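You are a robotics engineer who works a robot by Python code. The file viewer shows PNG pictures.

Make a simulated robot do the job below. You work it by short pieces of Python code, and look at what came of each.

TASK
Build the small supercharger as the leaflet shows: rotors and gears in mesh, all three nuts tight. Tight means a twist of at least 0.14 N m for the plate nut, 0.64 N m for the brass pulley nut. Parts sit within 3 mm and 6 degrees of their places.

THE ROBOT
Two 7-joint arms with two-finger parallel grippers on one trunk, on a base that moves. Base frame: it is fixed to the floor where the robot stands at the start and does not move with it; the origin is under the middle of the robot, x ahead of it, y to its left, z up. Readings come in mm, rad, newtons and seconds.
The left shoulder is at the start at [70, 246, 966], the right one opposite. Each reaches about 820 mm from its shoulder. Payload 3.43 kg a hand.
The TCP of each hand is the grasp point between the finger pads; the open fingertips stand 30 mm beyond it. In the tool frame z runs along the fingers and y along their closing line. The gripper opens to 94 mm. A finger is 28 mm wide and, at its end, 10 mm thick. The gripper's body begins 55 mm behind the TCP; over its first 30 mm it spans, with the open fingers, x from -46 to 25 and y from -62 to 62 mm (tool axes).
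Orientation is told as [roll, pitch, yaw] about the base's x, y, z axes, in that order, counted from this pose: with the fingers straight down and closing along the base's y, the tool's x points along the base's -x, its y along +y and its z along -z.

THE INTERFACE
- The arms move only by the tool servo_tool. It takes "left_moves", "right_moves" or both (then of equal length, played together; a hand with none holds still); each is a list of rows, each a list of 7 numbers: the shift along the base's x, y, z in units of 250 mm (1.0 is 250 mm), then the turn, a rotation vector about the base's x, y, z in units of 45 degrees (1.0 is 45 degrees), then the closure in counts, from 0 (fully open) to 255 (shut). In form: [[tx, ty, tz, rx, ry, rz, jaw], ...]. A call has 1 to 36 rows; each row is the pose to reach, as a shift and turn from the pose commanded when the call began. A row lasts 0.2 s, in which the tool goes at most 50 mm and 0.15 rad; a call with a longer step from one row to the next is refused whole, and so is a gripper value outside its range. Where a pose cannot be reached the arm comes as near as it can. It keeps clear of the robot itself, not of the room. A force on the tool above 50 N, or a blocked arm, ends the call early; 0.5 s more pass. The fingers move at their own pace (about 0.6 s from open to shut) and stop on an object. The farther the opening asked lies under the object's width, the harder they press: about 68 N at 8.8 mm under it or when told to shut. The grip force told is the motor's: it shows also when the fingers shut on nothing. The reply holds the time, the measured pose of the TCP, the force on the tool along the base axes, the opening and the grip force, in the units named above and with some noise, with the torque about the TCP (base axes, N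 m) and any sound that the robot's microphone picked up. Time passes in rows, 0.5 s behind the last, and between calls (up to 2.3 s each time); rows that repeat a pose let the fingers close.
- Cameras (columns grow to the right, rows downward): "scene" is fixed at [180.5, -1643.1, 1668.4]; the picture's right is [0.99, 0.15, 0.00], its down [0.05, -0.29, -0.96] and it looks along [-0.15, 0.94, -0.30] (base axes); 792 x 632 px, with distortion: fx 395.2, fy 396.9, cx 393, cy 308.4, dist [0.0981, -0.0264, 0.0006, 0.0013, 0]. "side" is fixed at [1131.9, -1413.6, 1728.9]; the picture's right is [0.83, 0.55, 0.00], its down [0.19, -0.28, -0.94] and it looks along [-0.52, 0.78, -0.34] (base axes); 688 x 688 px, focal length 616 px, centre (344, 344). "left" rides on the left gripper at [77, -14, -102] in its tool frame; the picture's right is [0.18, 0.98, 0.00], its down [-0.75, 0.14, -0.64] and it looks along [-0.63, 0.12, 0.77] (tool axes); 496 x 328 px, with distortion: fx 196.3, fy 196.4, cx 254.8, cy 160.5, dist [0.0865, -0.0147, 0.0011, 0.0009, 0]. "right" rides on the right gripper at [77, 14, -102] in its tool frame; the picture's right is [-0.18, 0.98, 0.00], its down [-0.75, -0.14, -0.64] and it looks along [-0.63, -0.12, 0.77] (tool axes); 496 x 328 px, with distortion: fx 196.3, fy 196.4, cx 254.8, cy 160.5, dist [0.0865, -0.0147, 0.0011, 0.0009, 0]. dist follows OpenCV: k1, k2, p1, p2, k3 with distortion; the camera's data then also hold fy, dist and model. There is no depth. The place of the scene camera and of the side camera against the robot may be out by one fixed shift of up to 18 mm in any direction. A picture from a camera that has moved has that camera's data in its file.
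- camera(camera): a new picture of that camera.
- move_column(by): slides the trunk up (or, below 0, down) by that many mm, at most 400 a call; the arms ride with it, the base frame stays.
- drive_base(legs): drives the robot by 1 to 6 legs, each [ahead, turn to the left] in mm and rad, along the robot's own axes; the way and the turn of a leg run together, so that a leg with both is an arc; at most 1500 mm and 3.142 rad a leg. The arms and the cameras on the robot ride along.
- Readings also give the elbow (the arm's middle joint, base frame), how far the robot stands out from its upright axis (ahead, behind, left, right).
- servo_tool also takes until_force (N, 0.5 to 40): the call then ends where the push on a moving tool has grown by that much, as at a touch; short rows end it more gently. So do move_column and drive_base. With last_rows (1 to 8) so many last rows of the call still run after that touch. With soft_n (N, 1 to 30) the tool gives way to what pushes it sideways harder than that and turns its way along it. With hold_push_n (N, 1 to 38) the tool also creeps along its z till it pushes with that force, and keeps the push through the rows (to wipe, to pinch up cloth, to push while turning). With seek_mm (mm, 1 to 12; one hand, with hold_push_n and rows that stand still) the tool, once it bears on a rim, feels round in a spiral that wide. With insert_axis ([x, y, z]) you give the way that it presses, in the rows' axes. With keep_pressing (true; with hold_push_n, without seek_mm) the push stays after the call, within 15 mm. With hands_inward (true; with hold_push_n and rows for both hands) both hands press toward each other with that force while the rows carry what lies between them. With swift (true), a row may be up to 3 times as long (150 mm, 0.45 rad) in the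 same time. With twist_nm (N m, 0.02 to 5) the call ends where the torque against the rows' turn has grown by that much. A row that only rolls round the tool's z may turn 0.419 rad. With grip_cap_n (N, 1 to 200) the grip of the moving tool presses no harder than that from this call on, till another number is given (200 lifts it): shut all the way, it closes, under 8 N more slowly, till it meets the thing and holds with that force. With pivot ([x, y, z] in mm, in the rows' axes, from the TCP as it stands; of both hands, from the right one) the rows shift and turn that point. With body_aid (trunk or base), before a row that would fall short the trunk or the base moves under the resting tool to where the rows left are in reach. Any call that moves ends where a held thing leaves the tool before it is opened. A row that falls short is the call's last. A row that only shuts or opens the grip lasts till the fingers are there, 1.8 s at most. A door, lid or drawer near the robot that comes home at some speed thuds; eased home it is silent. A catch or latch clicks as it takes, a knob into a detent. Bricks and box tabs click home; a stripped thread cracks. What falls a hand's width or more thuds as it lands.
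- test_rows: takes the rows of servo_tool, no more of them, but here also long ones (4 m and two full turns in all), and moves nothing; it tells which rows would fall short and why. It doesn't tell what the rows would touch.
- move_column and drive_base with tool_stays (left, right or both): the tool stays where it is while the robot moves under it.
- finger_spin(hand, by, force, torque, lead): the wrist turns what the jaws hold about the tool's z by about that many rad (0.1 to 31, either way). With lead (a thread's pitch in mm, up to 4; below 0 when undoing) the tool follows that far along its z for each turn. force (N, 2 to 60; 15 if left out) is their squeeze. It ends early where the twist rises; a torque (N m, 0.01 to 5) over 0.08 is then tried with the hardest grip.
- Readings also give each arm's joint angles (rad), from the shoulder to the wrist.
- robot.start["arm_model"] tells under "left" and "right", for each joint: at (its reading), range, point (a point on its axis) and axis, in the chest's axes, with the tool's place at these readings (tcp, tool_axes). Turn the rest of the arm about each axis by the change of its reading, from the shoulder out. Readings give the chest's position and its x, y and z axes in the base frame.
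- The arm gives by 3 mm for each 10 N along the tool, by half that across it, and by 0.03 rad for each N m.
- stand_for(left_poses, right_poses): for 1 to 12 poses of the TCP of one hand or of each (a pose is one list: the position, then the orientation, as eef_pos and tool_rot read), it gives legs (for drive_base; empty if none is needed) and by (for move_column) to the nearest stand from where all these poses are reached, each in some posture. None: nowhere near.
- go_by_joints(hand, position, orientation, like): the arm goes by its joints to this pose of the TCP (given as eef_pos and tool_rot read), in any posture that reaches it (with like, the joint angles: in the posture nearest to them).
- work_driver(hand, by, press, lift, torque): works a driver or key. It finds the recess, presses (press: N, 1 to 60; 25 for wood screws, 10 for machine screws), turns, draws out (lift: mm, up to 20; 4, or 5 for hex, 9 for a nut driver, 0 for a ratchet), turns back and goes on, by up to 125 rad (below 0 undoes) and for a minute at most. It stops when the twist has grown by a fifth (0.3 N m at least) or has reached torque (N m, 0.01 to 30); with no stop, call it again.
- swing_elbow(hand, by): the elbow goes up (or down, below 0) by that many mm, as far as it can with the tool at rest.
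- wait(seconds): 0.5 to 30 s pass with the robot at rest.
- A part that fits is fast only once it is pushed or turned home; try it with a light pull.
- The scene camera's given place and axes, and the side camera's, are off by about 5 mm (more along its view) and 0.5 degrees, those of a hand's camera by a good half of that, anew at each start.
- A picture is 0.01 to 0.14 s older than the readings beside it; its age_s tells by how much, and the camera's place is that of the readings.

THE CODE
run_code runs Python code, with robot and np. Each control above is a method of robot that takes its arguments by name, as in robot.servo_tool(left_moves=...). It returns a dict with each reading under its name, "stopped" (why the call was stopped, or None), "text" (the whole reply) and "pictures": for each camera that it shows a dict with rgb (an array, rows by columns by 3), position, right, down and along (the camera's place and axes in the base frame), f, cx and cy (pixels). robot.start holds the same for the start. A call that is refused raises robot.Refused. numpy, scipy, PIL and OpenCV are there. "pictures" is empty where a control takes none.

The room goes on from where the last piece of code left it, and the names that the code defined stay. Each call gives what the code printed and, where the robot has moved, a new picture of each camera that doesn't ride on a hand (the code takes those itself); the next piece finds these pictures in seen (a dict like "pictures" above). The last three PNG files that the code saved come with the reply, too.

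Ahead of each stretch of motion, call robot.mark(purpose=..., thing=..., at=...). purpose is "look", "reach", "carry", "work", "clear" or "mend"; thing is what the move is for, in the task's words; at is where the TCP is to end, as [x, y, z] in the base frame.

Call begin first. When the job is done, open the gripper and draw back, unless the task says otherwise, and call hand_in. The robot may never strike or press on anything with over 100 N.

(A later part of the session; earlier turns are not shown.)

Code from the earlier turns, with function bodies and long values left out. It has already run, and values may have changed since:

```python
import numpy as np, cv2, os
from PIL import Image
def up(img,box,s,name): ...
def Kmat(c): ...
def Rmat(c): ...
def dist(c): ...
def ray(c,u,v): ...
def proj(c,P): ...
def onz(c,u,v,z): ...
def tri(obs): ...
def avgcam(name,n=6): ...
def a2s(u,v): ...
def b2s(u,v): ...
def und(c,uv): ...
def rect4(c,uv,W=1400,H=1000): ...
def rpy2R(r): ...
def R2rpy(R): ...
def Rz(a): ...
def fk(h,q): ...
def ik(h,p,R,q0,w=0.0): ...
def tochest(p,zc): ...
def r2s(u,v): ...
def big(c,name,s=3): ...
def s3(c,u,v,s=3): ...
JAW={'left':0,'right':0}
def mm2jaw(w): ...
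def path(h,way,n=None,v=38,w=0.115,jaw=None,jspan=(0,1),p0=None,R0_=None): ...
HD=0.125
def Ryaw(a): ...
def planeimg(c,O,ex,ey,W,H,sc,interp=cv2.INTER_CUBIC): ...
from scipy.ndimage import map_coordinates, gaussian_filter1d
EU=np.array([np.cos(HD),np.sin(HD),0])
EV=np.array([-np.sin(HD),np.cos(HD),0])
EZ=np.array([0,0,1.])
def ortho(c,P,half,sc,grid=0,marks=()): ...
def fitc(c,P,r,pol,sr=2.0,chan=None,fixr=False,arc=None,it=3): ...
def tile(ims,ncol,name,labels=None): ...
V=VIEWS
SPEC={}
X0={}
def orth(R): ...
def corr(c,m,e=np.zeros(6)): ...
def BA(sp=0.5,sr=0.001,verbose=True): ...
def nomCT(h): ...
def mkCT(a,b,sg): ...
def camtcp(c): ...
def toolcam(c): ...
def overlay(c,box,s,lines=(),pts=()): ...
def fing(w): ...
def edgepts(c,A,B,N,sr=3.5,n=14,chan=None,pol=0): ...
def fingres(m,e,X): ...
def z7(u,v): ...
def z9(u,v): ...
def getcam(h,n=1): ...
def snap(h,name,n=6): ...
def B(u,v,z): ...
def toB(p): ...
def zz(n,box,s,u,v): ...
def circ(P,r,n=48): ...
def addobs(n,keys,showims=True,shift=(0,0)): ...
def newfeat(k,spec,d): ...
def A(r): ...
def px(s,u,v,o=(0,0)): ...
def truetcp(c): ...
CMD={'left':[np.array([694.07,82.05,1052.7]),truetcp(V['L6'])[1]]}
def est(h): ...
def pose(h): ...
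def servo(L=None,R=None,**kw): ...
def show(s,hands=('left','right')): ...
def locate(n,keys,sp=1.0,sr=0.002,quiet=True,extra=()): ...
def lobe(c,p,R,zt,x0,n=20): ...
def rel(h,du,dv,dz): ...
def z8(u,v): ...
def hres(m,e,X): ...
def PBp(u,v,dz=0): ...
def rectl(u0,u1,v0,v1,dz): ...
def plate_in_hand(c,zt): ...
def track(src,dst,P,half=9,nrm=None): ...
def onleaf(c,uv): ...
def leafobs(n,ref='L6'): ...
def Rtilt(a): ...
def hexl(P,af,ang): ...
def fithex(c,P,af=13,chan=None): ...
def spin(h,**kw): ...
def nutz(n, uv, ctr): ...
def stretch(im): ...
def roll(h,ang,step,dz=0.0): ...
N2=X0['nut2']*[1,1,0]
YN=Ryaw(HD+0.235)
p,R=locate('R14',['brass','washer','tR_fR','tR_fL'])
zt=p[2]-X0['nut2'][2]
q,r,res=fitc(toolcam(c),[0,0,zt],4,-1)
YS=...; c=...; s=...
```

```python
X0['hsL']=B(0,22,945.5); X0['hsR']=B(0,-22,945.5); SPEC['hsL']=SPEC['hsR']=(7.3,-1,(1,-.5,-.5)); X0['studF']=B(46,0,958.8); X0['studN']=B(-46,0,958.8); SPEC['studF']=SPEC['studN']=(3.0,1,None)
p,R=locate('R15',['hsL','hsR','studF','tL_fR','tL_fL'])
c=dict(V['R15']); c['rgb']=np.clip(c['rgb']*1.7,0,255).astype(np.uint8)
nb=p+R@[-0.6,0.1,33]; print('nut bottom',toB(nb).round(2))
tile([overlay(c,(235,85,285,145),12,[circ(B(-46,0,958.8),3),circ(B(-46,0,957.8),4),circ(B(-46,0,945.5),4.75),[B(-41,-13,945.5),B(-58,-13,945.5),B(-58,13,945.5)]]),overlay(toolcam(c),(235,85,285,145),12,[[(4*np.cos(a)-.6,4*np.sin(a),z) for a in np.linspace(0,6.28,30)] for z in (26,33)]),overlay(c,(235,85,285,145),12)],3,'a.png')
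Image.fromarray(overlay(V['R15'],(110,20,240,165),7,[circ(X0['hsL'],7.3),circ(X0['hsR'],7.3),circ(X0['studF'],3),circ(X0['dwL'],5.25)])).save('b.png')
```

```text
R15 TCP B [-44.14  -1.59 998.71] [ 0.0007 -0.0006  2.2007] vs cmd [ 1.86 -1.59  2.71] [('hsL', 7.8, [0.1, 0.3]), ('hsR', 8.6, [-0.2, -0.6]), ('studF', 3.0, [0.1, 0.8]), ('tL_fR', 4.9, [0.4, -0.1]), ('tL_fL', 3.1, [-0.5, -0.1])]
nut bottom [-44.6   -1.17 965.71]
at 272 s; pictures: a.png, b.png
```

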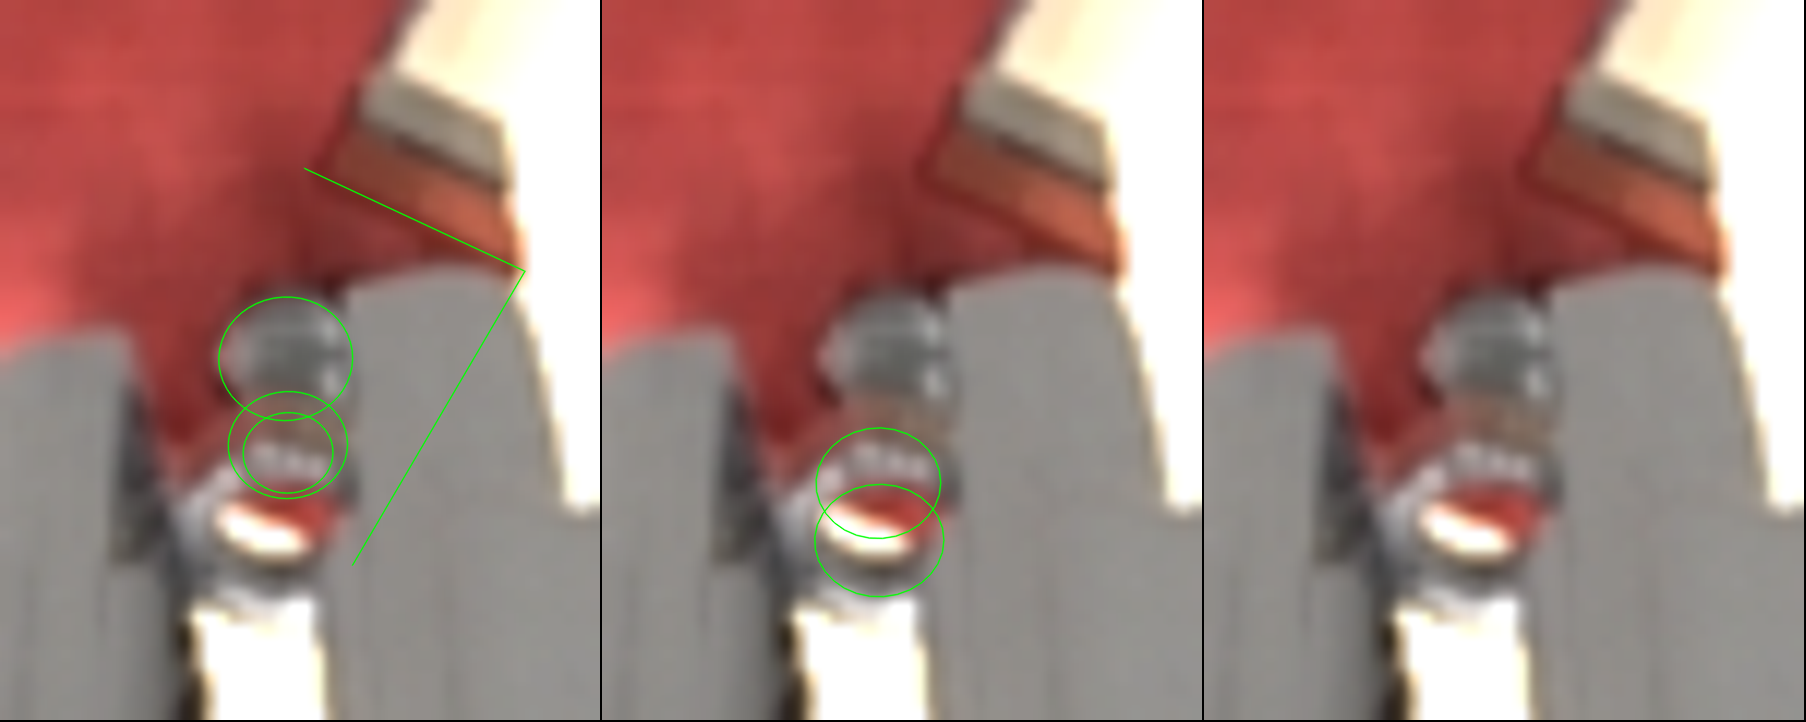

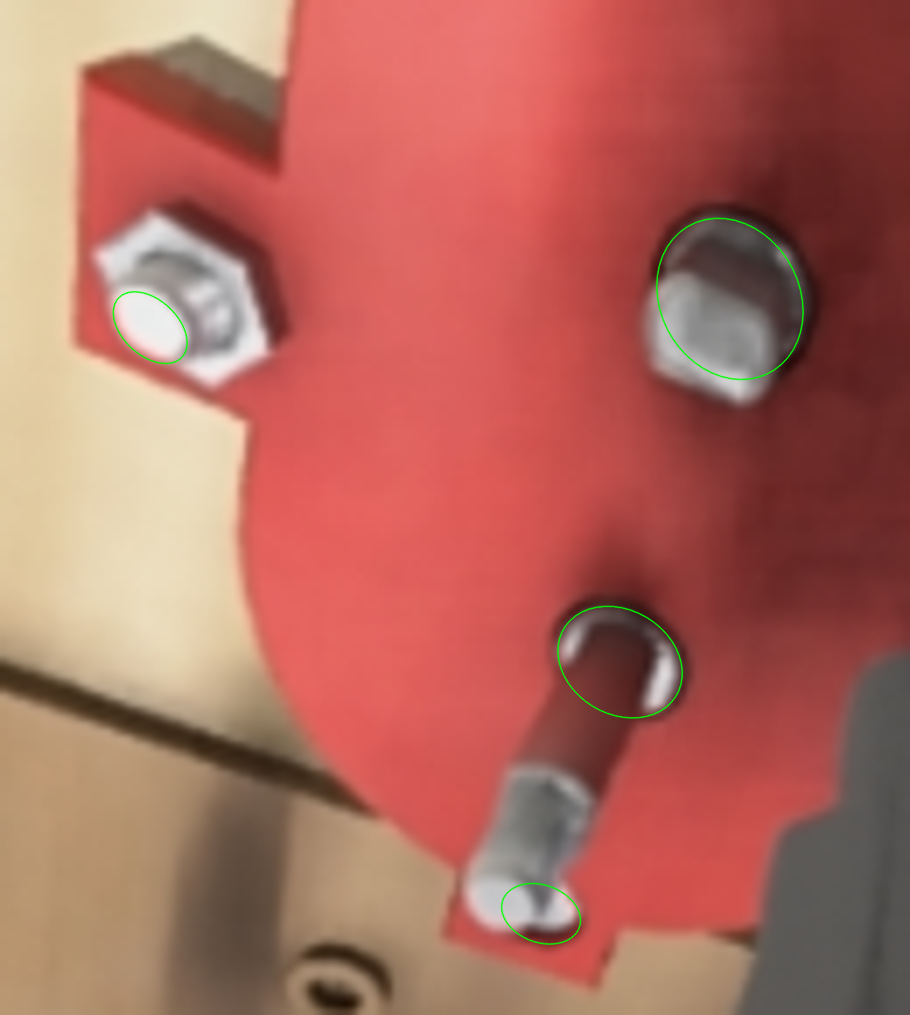

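```python
CMD['right']=[p.copy(),R.copy()]
s=servo(R=path('right',[(rel('right',-1.4,0.7,-2),YS),(rel('right',-1.4,0.7,-17),YS)],v=1.8),until_force=3); show(s,['right'])
c=snap('right','R16'); p,R=locate('R16',['hsL','studF','tL_fR','tL_fL'])
c=dict(c); c['rgb']=np.clip(c['rgb']*1.7,0,255).astype(np.uint8)
tile([overlay(c,(235,85,285,145),12,[circ(B(-46,0,958.8),3)]),overlay(c,(235,85,285,145),12)],3,'a.png')
for dz in (0,-1):
    print(robot.test_rows(right_moves=roll('right',-3.14,0.4,dz))['text'])
```

```text
t 273.7 stopped: stopped in row 6 (right hand): the force on the tool changed by as much as was asked; the commanded pose now lies on the row's line, as far along as the tool got ["stopped in row 6 (right hand): the force on the tool changed by as much as was asked; the commanded pose now lies on the row's line, as far along as the tool got"]
right B [-46.6   1.3 993.6] [ 0.    -0.     2.197] est-cmd [0. 0. 0.] F [0.3, 0.3, 0.0] T [0.02, 0.02, 0.02] open 11.9 g 68.3 q [ 2.17  0.31  1.1   2.01 -0.75 -1.33 -0.37]
R16 TCP B [-45.92   0.24 993.55] [0.0013 0.0017 2.1996] vs cmd [ 0.71 -1.02 -0.07] [('hsL', 7.7, [0.0, -0.1]), ('studF', 3.0, [-0.2, 0.2]), ('tL_fR', 4.9, [-0.0, 0.0]), ('tL_fL', 4.4, [0.2, 0.1])]
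every row is in reach
every row is in reach
at 274 s; pictures: scene, side, a.png
```

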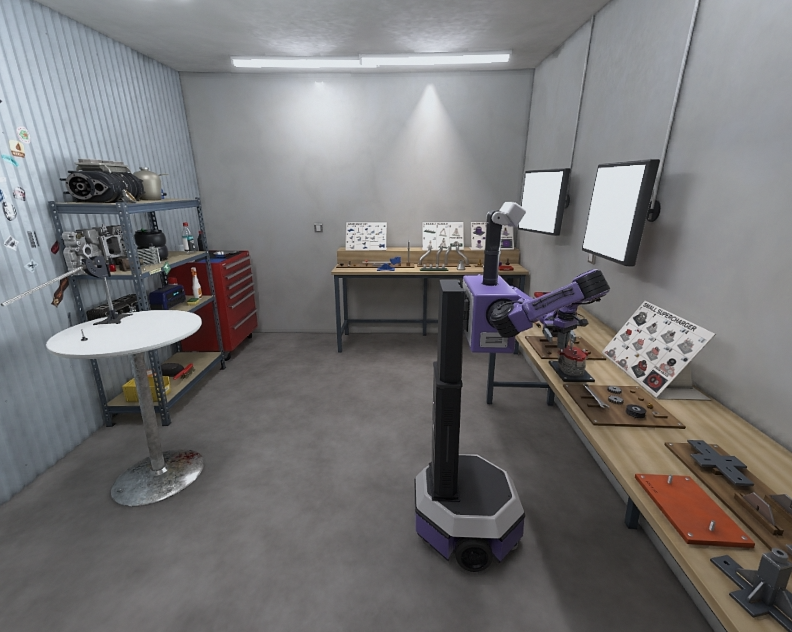

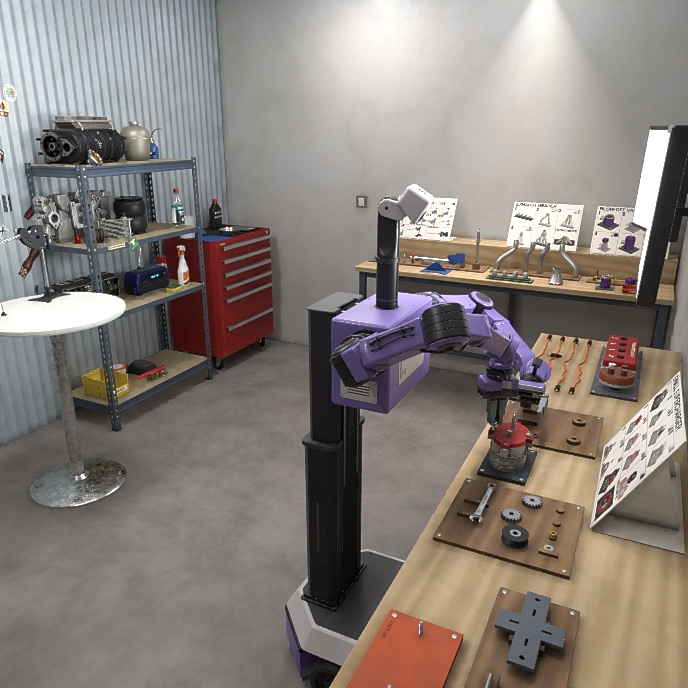

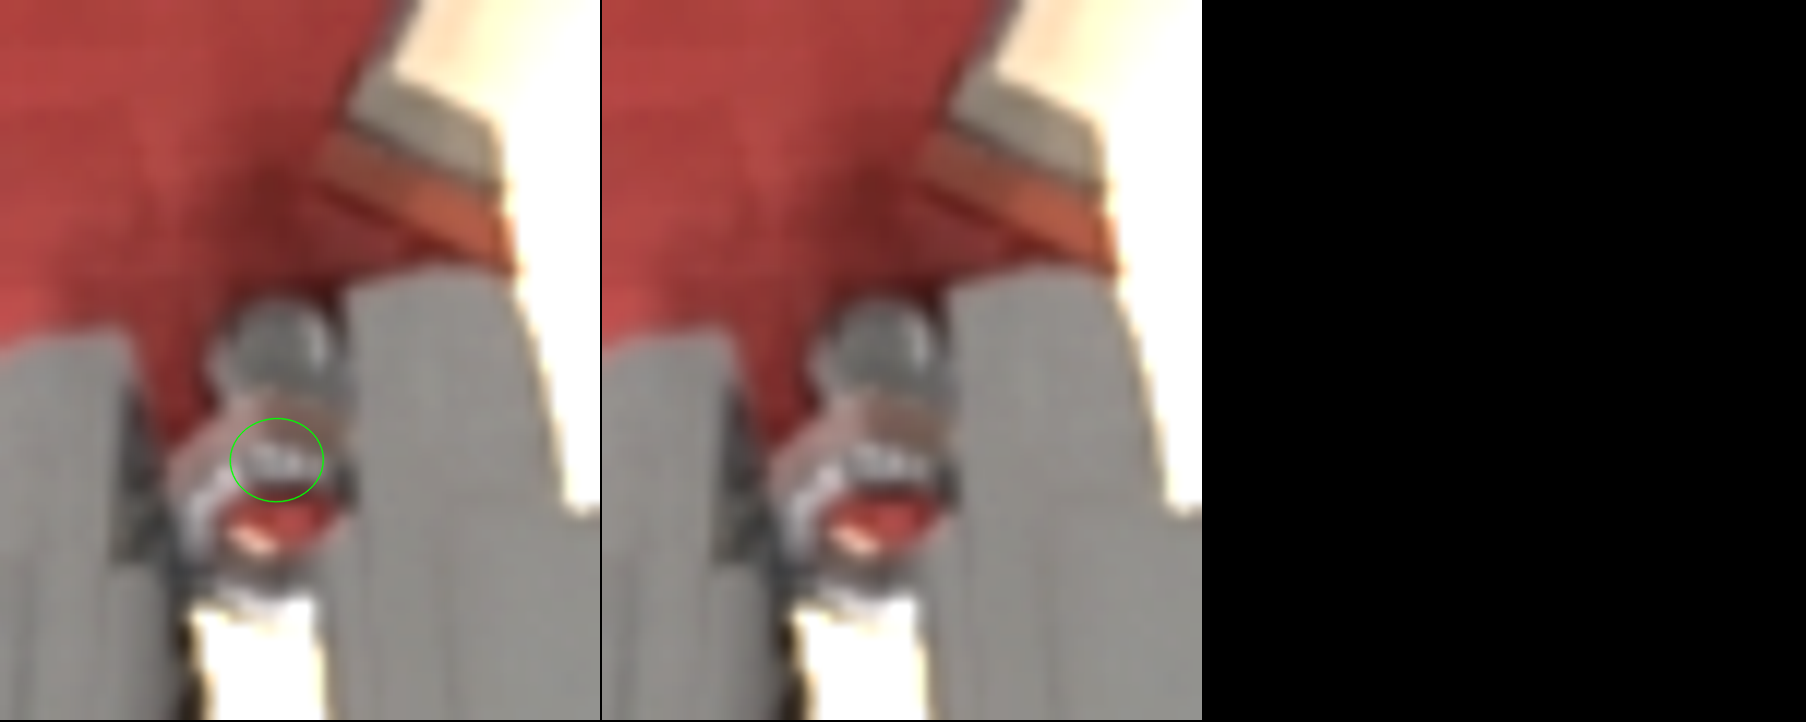

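```python
CMD['right']=[p.copy(),R.copy()]
s=servo(R=path('right',[(rel('right',0.2,-0.9,-0.2),YS),(rel('right',0.2,-0.9,-12),YS)],v=1.6),until_force=3); show(s,['right'])
c=snap('right','R16'); p,R=locate('R16',['hsL','studF','tL_fR','tL_fL'])
c=dict(c); c['rgb']=np.clip(c['rgb']*1.7,0,255).astype(np.uint8)
tile([overlay(c,(235,85,285,145),12,[circ(B(-46,0,958.8),3)]),overlay(c,(235,85,285,145),12)],3,'a.png')
```

```text
t 276.2 stopped: stopped in row 10 (right hand): the force on the tool changed by as much as was asked; the commanded pose now lies on the row's line, as far along as the tool got ["stopped in row 10 (right hand): the force on the tool changed by as much as was asked; the commanded pose now lies on the row's line, as far along as the tool got"]
right B [-45.2  -1.3 985.5] [0.001 0.001 2.198] est-cmd [0. 0. 0.] F [0.4, 0.0, -0.2] T [-0.04, 0.01, 0.0] open 11.9 g 68.0 q [ 2.16  0.31  1.08  2.01 -0.77 -1.31 -0.37]
R16 TCP B [-45.46  -2.34 986.02] [0.0012 0.0019 2.1998] vs cmd [-0.22 -1.08  0.48] [('hsL', 7.9, [0.1, -0.1]), ('studF', 3.1, [-0.3, 0.3]), ('tL_fR', 5.0, [-0.0, -0.1]), ('tL_fL', 4.2, [0.0, 0.2])]
at 276 s; pictures: scene, side, a.png
```

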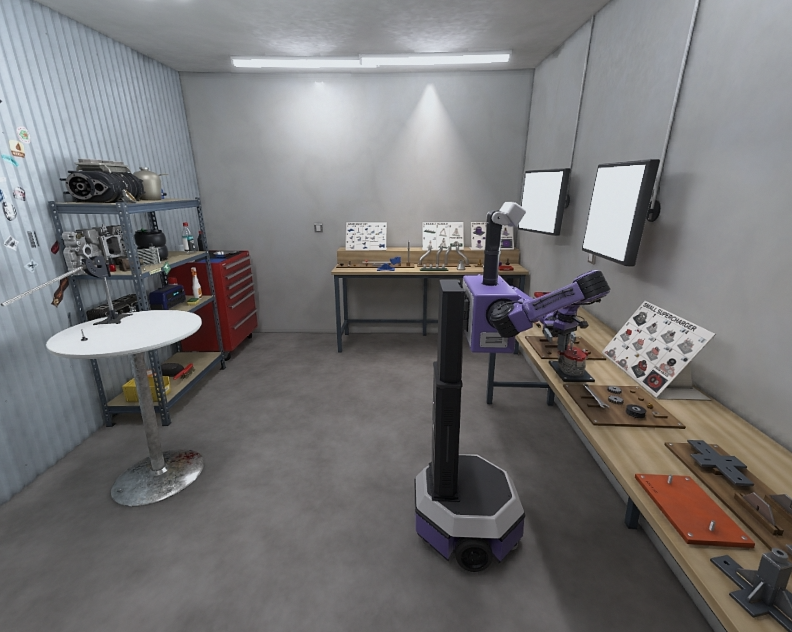

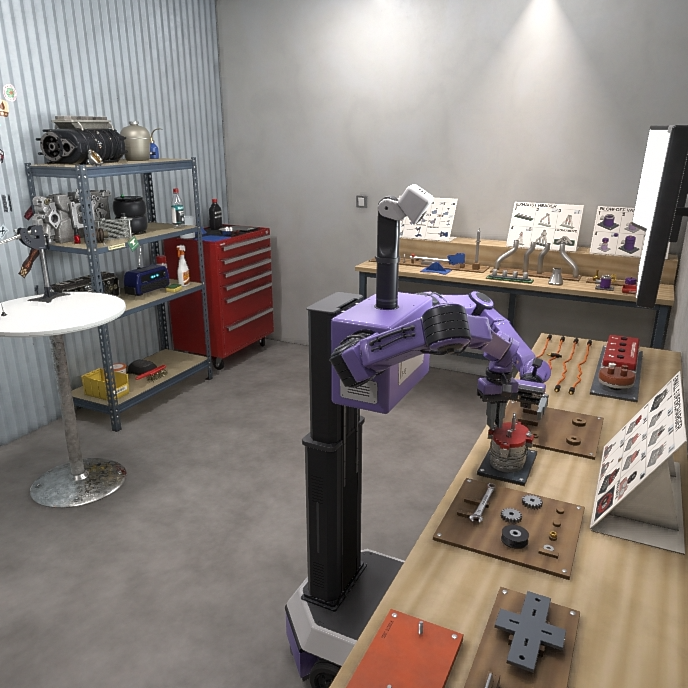

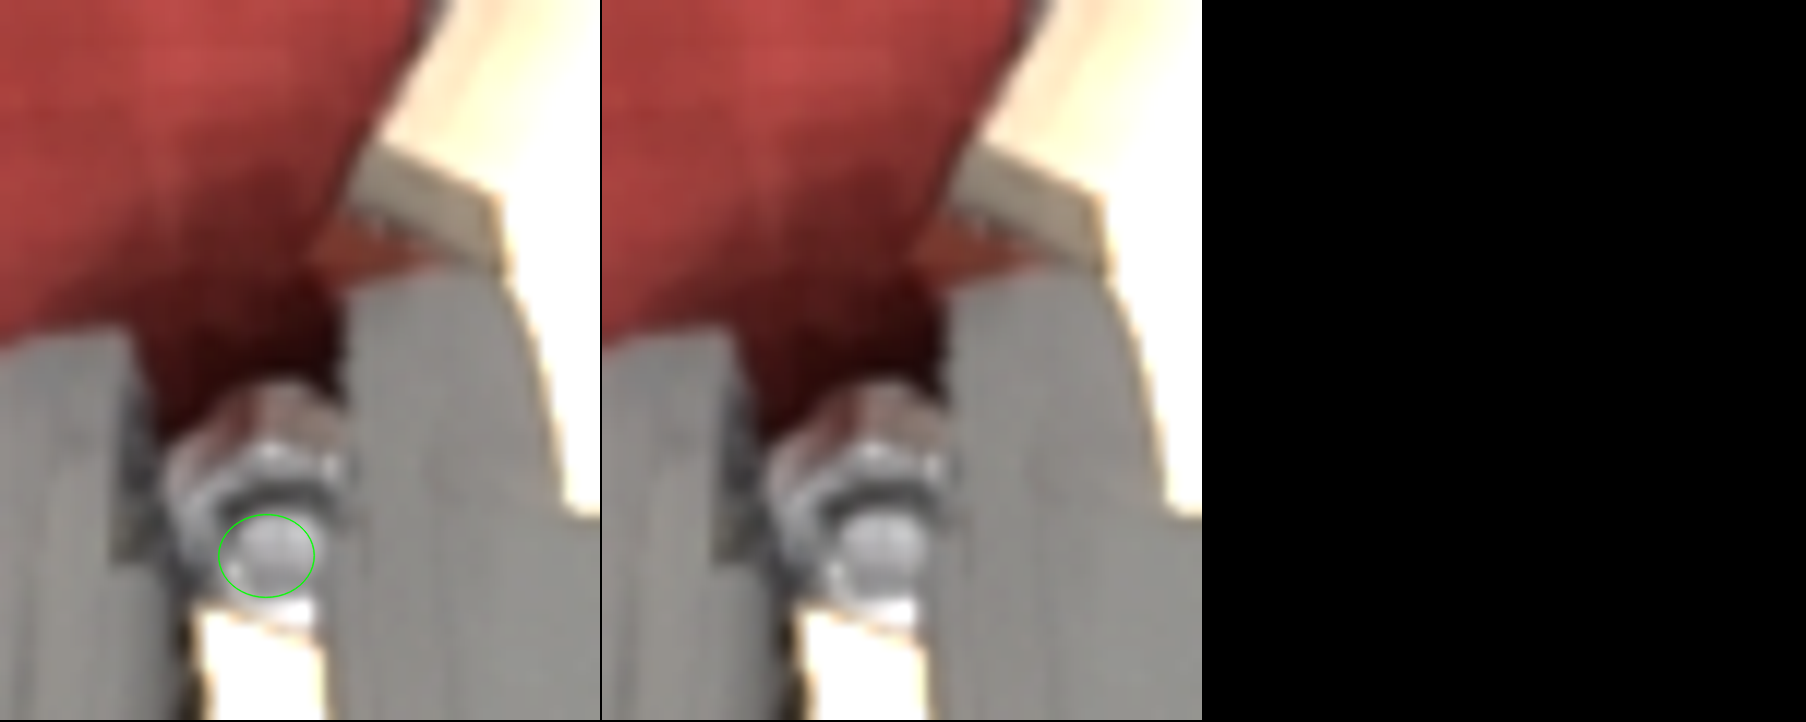

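```python
def stroke(h,ang,shift,step=0.4,**kw):
    n=int(np.ceil(abs(ang)/step-1e-6))+1
    w=np.ones(n); w[0]=w[-1]=0.5; u=np.cumsum(w)/w.sum()
    ax=-pose(h)[1][:,2]
    rows=[[*map(float,np.array(shift)*t/250),*map(float,ax*ang*t/(np.pi/4)),float(JAW[h])] for t in u]
    return rows
robot.mark(purpose='work',thing='second plate nut',at=list(B(-46,0,978.5)))
sh=EU*(-1.1)+EV*1.9+EZ*(-1.5)
try:
    s=servo(R=stroke('right',-np.pi,sh),twist_nm=0.2)
except robot.Refused as e:
    print('refused',e)
show(s,['right'])
c=snap('right','R17'); big(c,'a.png',2)
```

```text
t 278.6 stopped: None []
right B [-47.5   2.1 985.4] [-0.003 -0.005 -0.946] est-cmd [-1.2  1.4  1.3] F [-2.2, -0.3, 0.8] T [-0.03, 0.05, 0.06] open 11.9 g 67.7 q [ 2.7  -0.17  0.67  2.01 -0.03 -0.82  2.02]
at 279 s; pictures: scene, side, a.png
```

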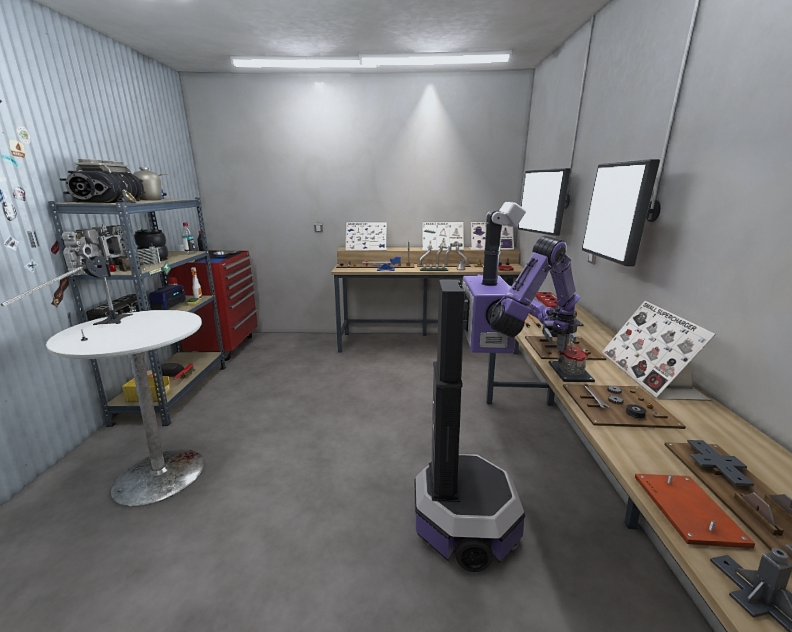

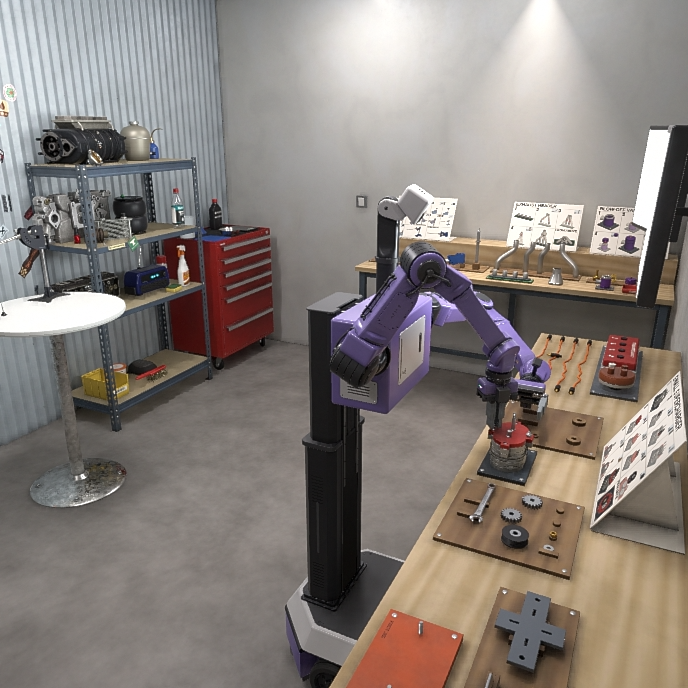

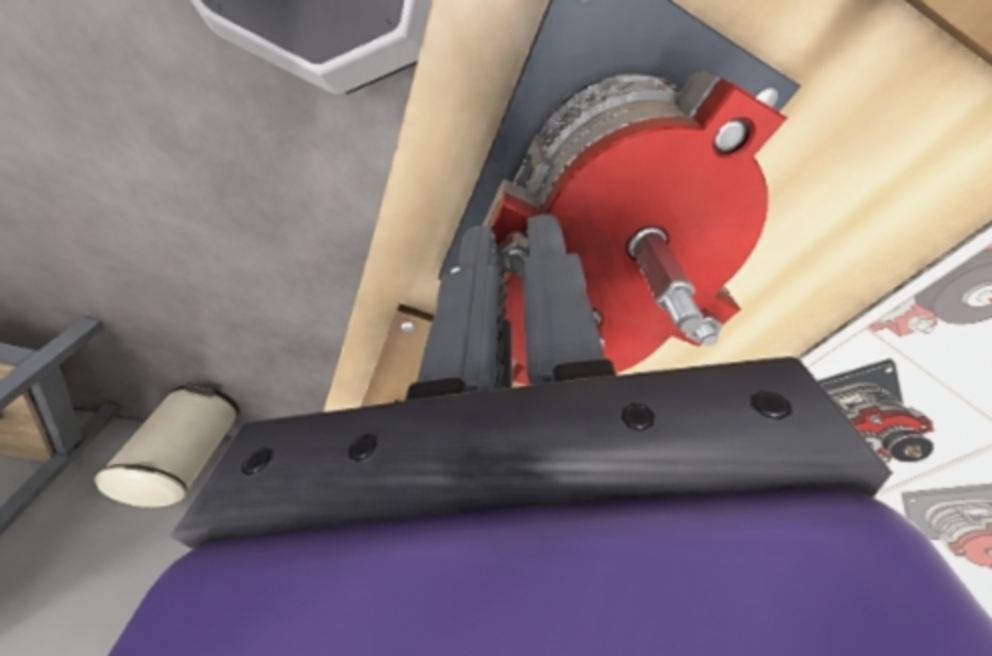

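```python
def regrip(h,ang,shift,w=21):
    jo=mm2jaw(w); rows=stroke(h,ang,shift)
    for r_ in rows: r_[6]=jo
    rows=[[0.,0,0,0,0,0,jo]]+rows+[rows[-1][:6]+[255.]]
    return servo(**{'R' if h=='right' else 'L':rows})
ANG=5*np.pi/3
print(robot.test_rows(right_moves=stroke('right',ANG,[0,0,0]))['text'])
for i in range(2):
    s=regrip('right',ANG,(EV*-0.4-EZ*0.3) if i==0 else np.zeros(3)); show(s,['right']); print(s['right_elbow'])
    if s['stopped'] or not 10.5<s['right_opening']<13: break
    s=servo(R=stroke('right',-ANG,-EZ*1.25*ANG/(2*np.pi)),twist_nm=0.2); show(s,['right'])
    if s['stopped']: break
c=snap('right','R18'); big(c,'a.png',2); up(snap('left','L35')['rgb'],(200,10,350,110),7,'c.png')
```

```text
every row is in reach
t 283.0 stopped: None []
right B [-45.5   1.  984.3] [-0.001 -0.008 -1.983] est-cmd [0.9 0.8 0.6] F [2.0, -0.7, 0.2] T [0.04, -0.05, 0.03] open 11.9 g 68.2 q [ 1.74  0.42  1.45  2.   -0.9  -1.77 -2.19]
[658.6, -277.3, 1207.5]
t 286.6 stopped: None []
right B [-47.3   1.2 982.9] [-0.003 -0.004 -0.947] est-cmd [-0.9  0.9  0.2] F [0.5, -2.6, 0.7] T [-0.06, -0.03, 0.01] open 11.9 g 68.0 q [ 2.69 -0.16  0.67  2.01 -0.05 -0.81  2.03]
t 291.0 stopped: None []
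right B [-45.3   1.6 983.3] [ 0.005 -0.005 -1.984] est-cmd [1.1 1.4 0.6] F [3.0, -1.6, 1.6] T [-0.04, -0.03, 0.0] open 11.8 g 68.0 q [ 1.72  0.42  1.46  2.01 -0.92 -1.78 -2.18]
[663.2, -277.7, 1209.0]
t 294.6 stopped: None []
right B [-47.2   1.1 982.2] [-0.003 -0.002 -0.946] est-cmd [-0.9  0.8  0.5] F [0.1, -2.9, 3.3] T [-0.06, 0.02, 0.02] open 11.7 g 67.9 q [ 2.68 -0.16  0.67  2.01 -0.06 -0.81  2.03]
at 295 s; pictures: scene, side, a.png, c.png
```

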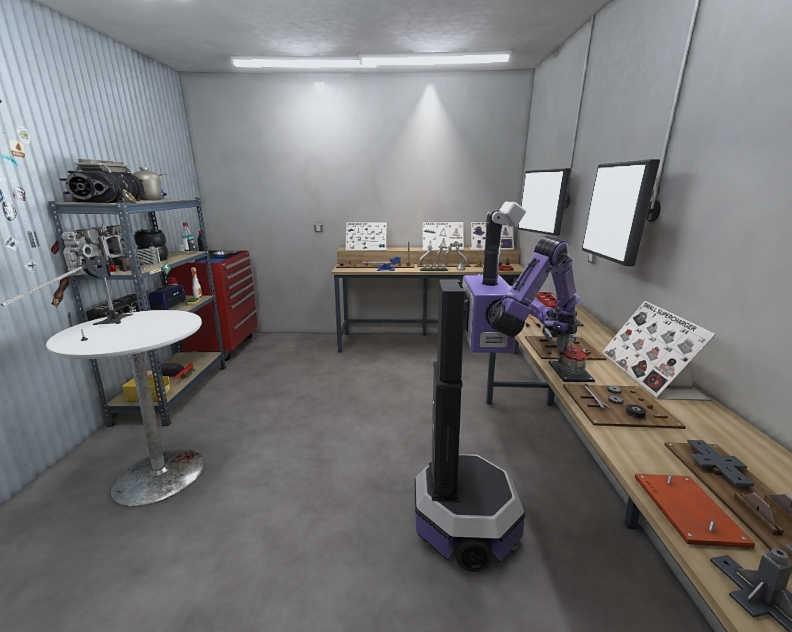

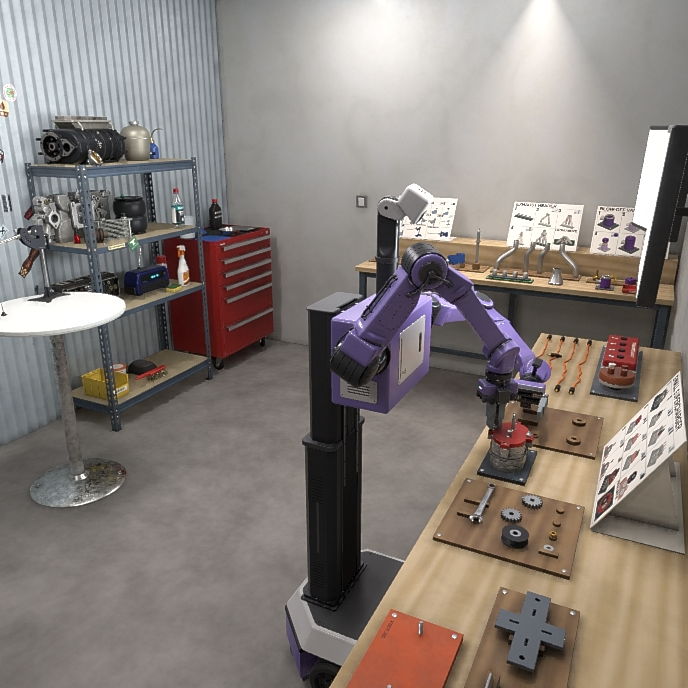

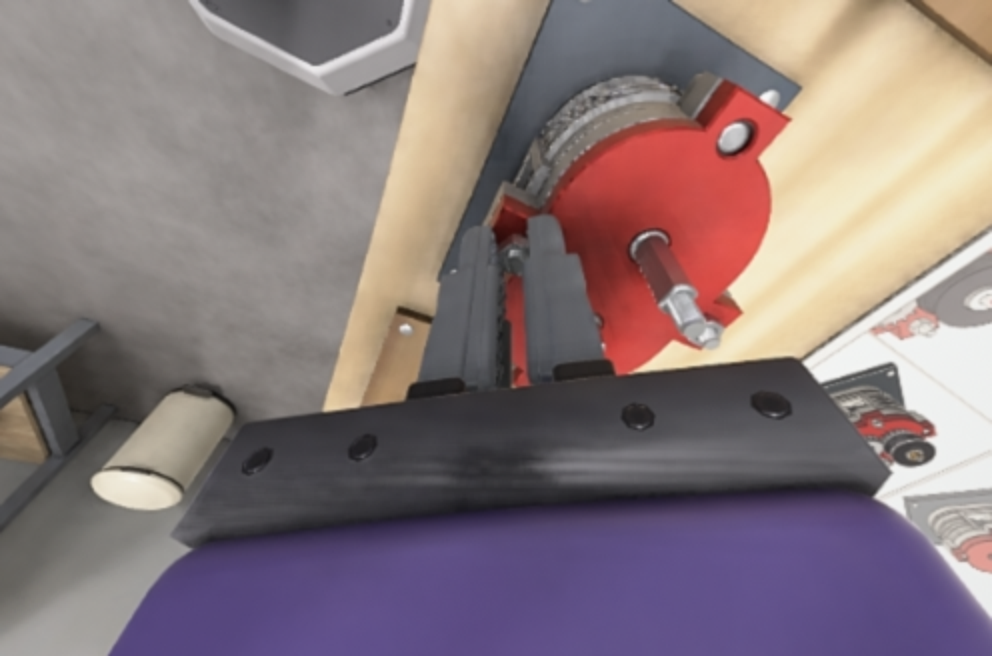

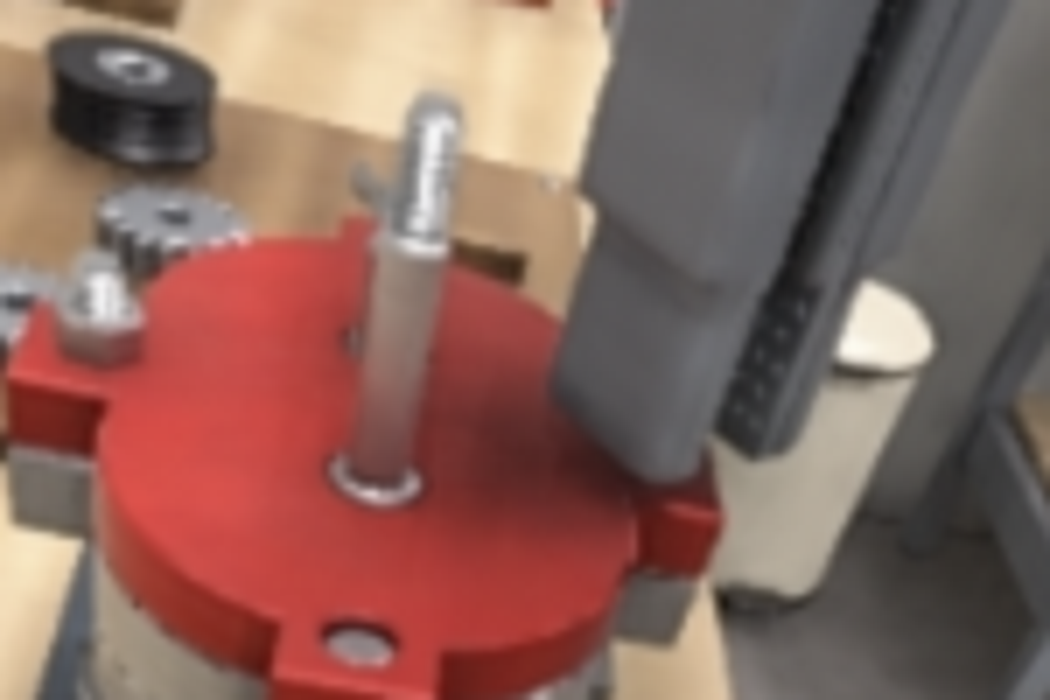

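```python
for i in range(5):
    s=regrip('right',ANG,(EV*-0.5+EZ*0.2) if i==0 else np.zeros(3)); show(s,['right'])
    if s['stopped'] or not 10.5<s['right_opening']<13: break
    dz=min(1.25*ANG/(2*np.pi),max(0,pose('right')[0][2]-977.0))
    s=servo(R=stroke('right',-ANG,-EZ*dz),twist_nm=0.2); show(s,['right'])
    if s['stopped'] or s['right_ft_torque'][2]>0.1: break
c=snap('right','R19'); big(c,'a.png',2); up(snap('left','L36')['rgb'],(200,10,350,110),7,'c.png')
```

```text
t 299.4 stopped: None []
right B [-45.4   0.9 982.8] [ 0.003 -0.009 -1.988] est-cmd [0.9 1.2 0.9] F [2.4, -0.8, 0.2] T [-0.02, -0.05, -0.03] open 11.7 g 68.0 q [ 1.73  0.42  1.45  2.01 -0.91 -1.77 -2.18]
t 303.0 stopped: None []
right B [-47.2   1.4 982.2] [-0.003 -0.002 -0.938] est-cmd [-0.8  1.7  1.3] F [-0.5, -0.3, 0.4] T [-0.04, 0.0, -0.01] open 11.7 g 68.5 q [ 2.67 -0.15  0.67  2.01 -0.07 -0.81  2.04]
t 307.3 stopped: None []
right B [-46.3   1.2 981.5] [ 0.001 -0.006 -1.989] est-cmd [0.1 1.4 0.6] F [-0.5, 0.0, -0.3] T [-0.02, -0.13, -0.03] open 11.7 g 68.4 q [ 1.7   0.43  1.46  2.01 -0.93 -1.79 -2.17]
t 310.9 stopped: None []
right B [-46.6   0.9 980.3] [-0.002 -0.006 -0.947] est-cmd [-0.2  1.1  0.6] F [1.5, -0.9, 0.3] T [-0.02, -0.04, -0.02] open 11.7 g 68.2 q [ 2.67 -0.15  0.68  2.01 -0.08 -0.8   2.05]
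t 315.3 stopped: None []
right B [-46.8   0.3 980.2] [-0.001 -0.008 -1.984] est-cmd [-0.4  0.6  0.4] F [0.8, -0.2, 0.2] T [-0.01, -0.02, -0.01] open 11.7 g 67.4 q [ 1.71  0.43  1.47  2.01 -0.91 -1.79 -2.18]
t 317.1 stopped: stopped in row 7 (right hand): the torque grew by the amount asked; the commanded pose is now the measured one ['stopped in row 7 (right hand): the torque grew by the amount asked; the commanded pose is now the measured one']
right B [-47.2   0.1 980.4] [-0.002 -0.002  2.55 ] est-cmd [0. 0. 0.] F [-0.6, 1.6, 0.2] T [-0.15, 0.05, -0.27] open 12.1 g 68.7 q [ 2.03  0.36  1.18  2.01 -0.84 -1.43 -0.63]
at 317 s; pictures: scene, side, a.png, c.png
```

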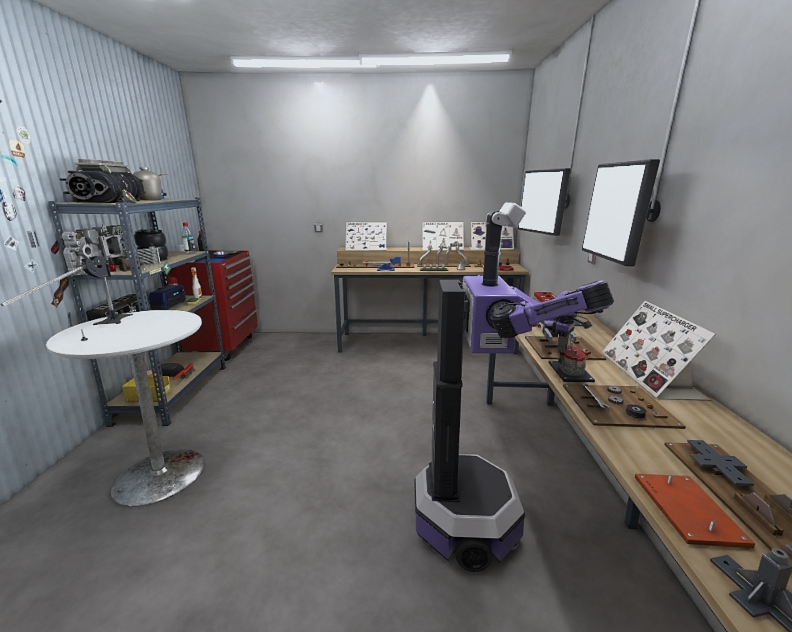

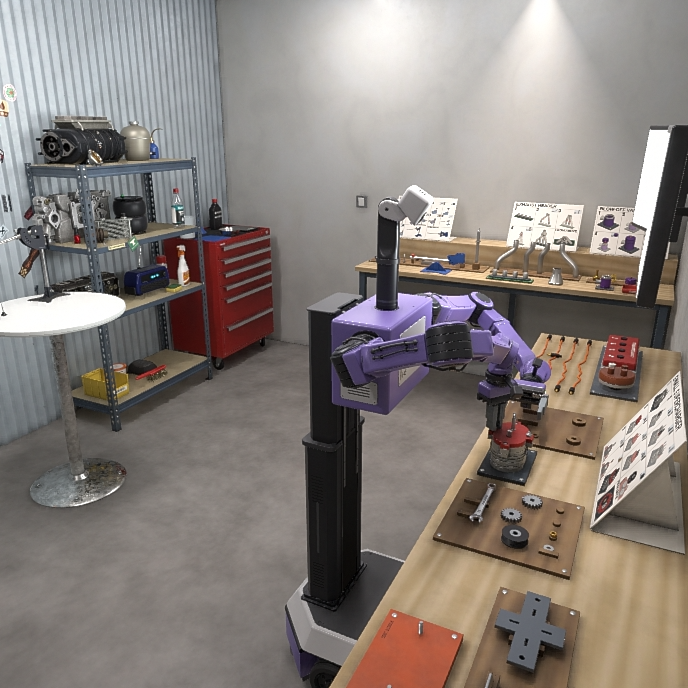

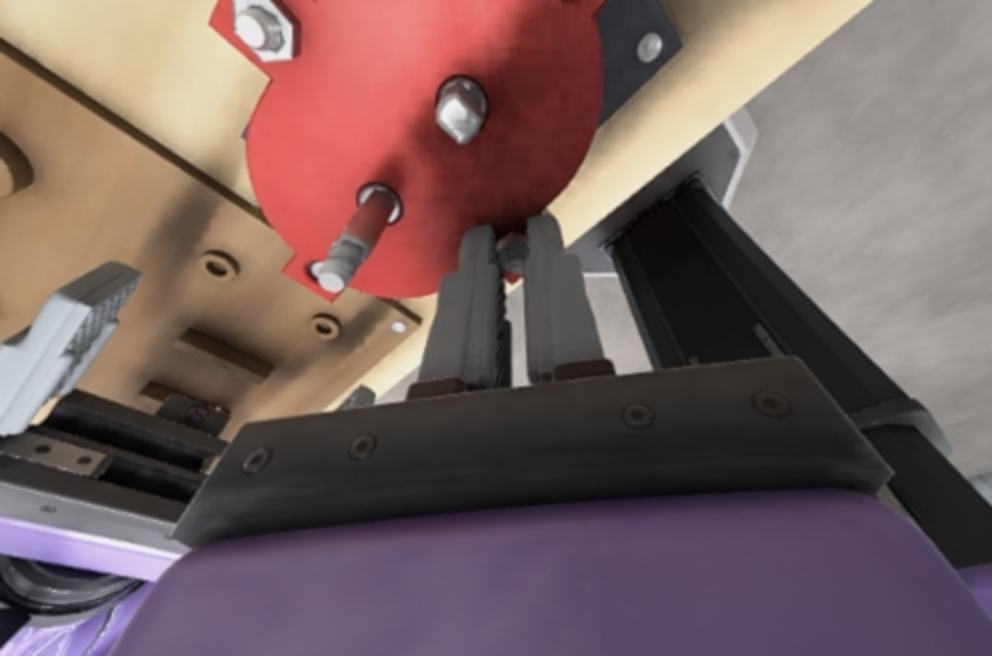

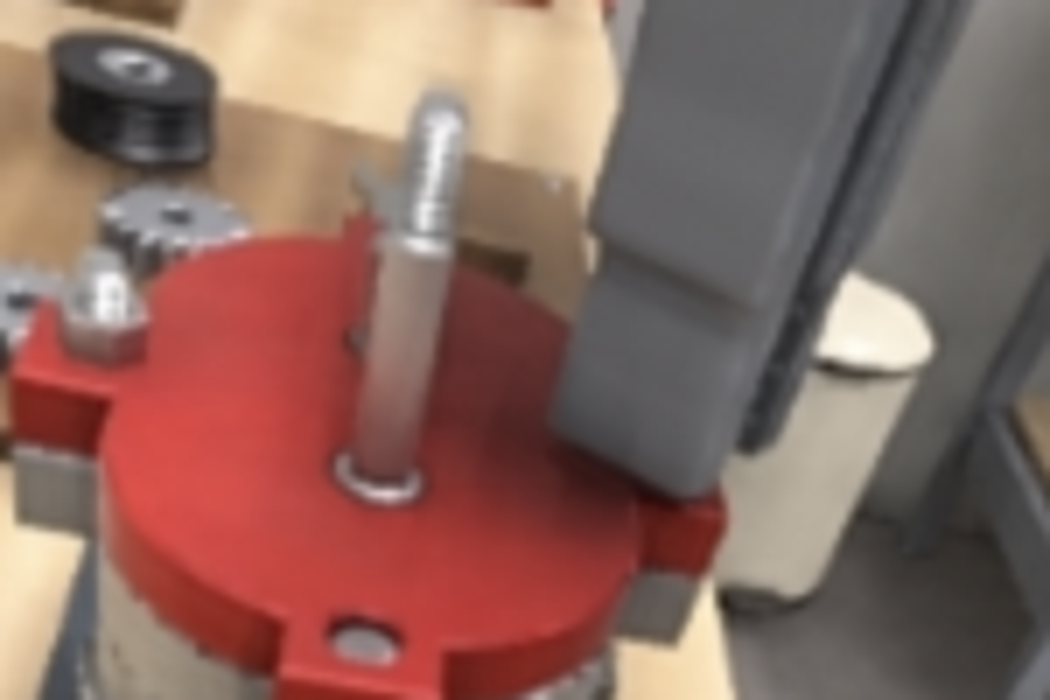

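```python
for i in range(4):
    s=servo(R=stroke('right',-0.3 if i==0 else -0.2,[0,0,0],step=0.08)); show(s,['right'])
    if s['right_ft_torque'][2]>0.26 or s['right_opening']>13: break
```

```text
t 318.7 stopped: None []
right B [-46.1   0.6 980.3] [-0.001 -0.003  2.29 ] est-cmd [ 1.1  0.5 -0.2] F [0.2, -0.9, -0.4] T [-0.02, 0.04, 0.39] open 12.1 g 68.5 q [ 2.09  0.34  1.14  2.01 -0.81 -1.38 -0.41]
at 319 s; pictures: scene, side
```

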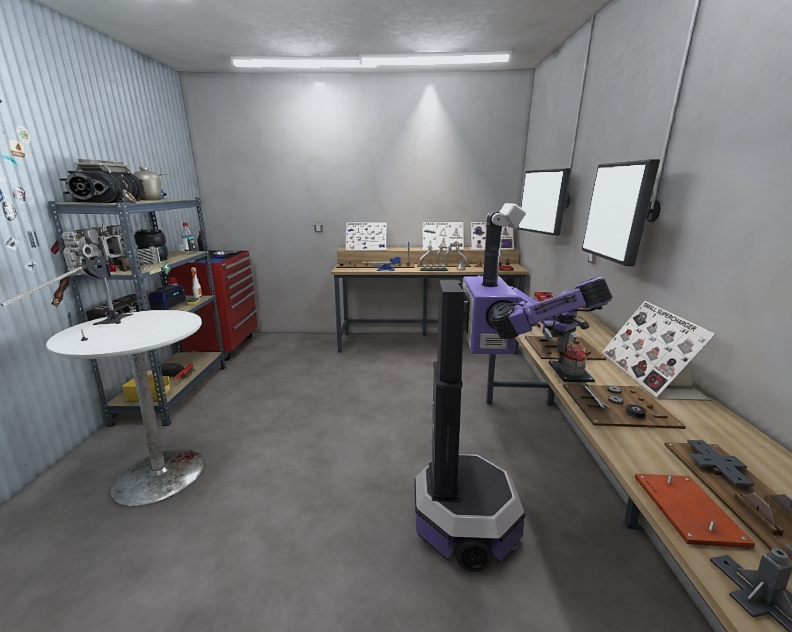

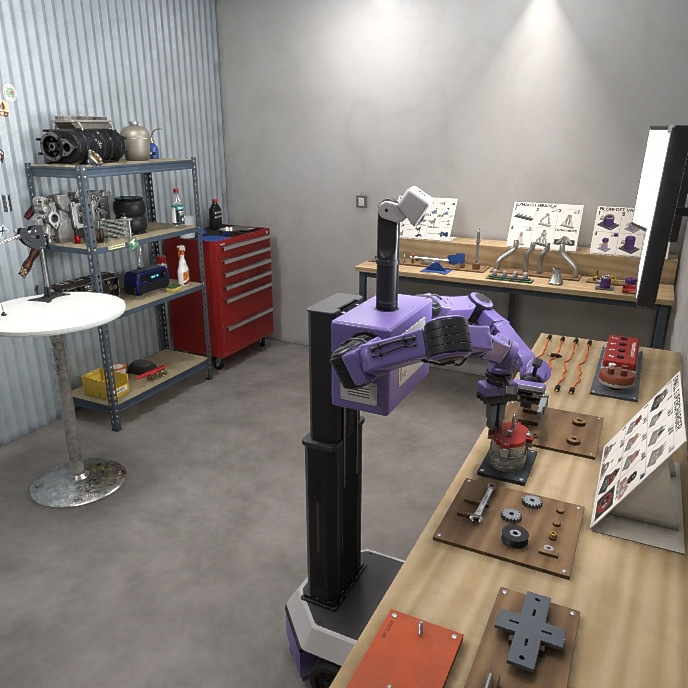

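```python
def gearang(c,P,rad=21.3):
    g=c['rgb'].astype(float)[...,2]; th=np.linspace(0,2*np.pi,360,endpoint=False); D=np.outer(np.cos(th),EU)+np.outer(np.sin(th),EV)
    uv=proj(c,P+D*rad); I=map_coordinates(g,[uv[:,1],uv[:,0]],order=3); return np.degrees(np.angle((I*np.exp(18j*th)).sum())/18)
print('tooth angle from u (mod 20):',{k:[round(gearang(V[n],X0[k]),2) for n in ('R4','R8','L16','L13')] for k in ('gearA','gearB')})
print('short top',toB(tri([(V['R8'],*px(3,637,190)),(V['L26'],*px(3,810,185)),(V['R15'],*px(3,635,206))])[0]))
print('long top',toB(tri([(V['R8'],*px(3,866,193)),(V['R12'],*px(2,629,173)),(V['R15'],*px(3,546,443)),(V['L28'],*px(3,790,78))])[0]))
print('long step',toB(nutz('L28',px(3,779,138),B(0,28,0))), 'wrench ring',toB(tri([(V['R8'],*px(3,257,170)),(V['L13'],*px(2,200,99))])[0]))
ims=[]
for n in ('R8','R12','R15'):
    ims.append(ortho(V[n],B(0,-22,960.5),12,16,grid=4))
for n in ('R8','R12','R15'):
    ims.append(ortho(V[n],B(0,22,978),12,16,grid=4))
tile(ims,3,'a.png')
```

```text
tooth angle from u (mod 20): {'gearA': [np.float64(9.79), np.float64(9.84), np.float64(9.98), np.float64(9.42)], 'gearB': [np.float64(-5.16), np.float64(-5.13), np.float64(-4.93), np.float64(-5.07)]}
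short top [  0.03997104 -21.71415386 959.70153869]
long top [  0.53965908  22.26659726 993.94495241]
long step [  0.42012742  27.97689606 980.41796534] wrench ring [  -6.49658009 -164.59689247  872.51765733]
at 319 s; pictures: a.png
```

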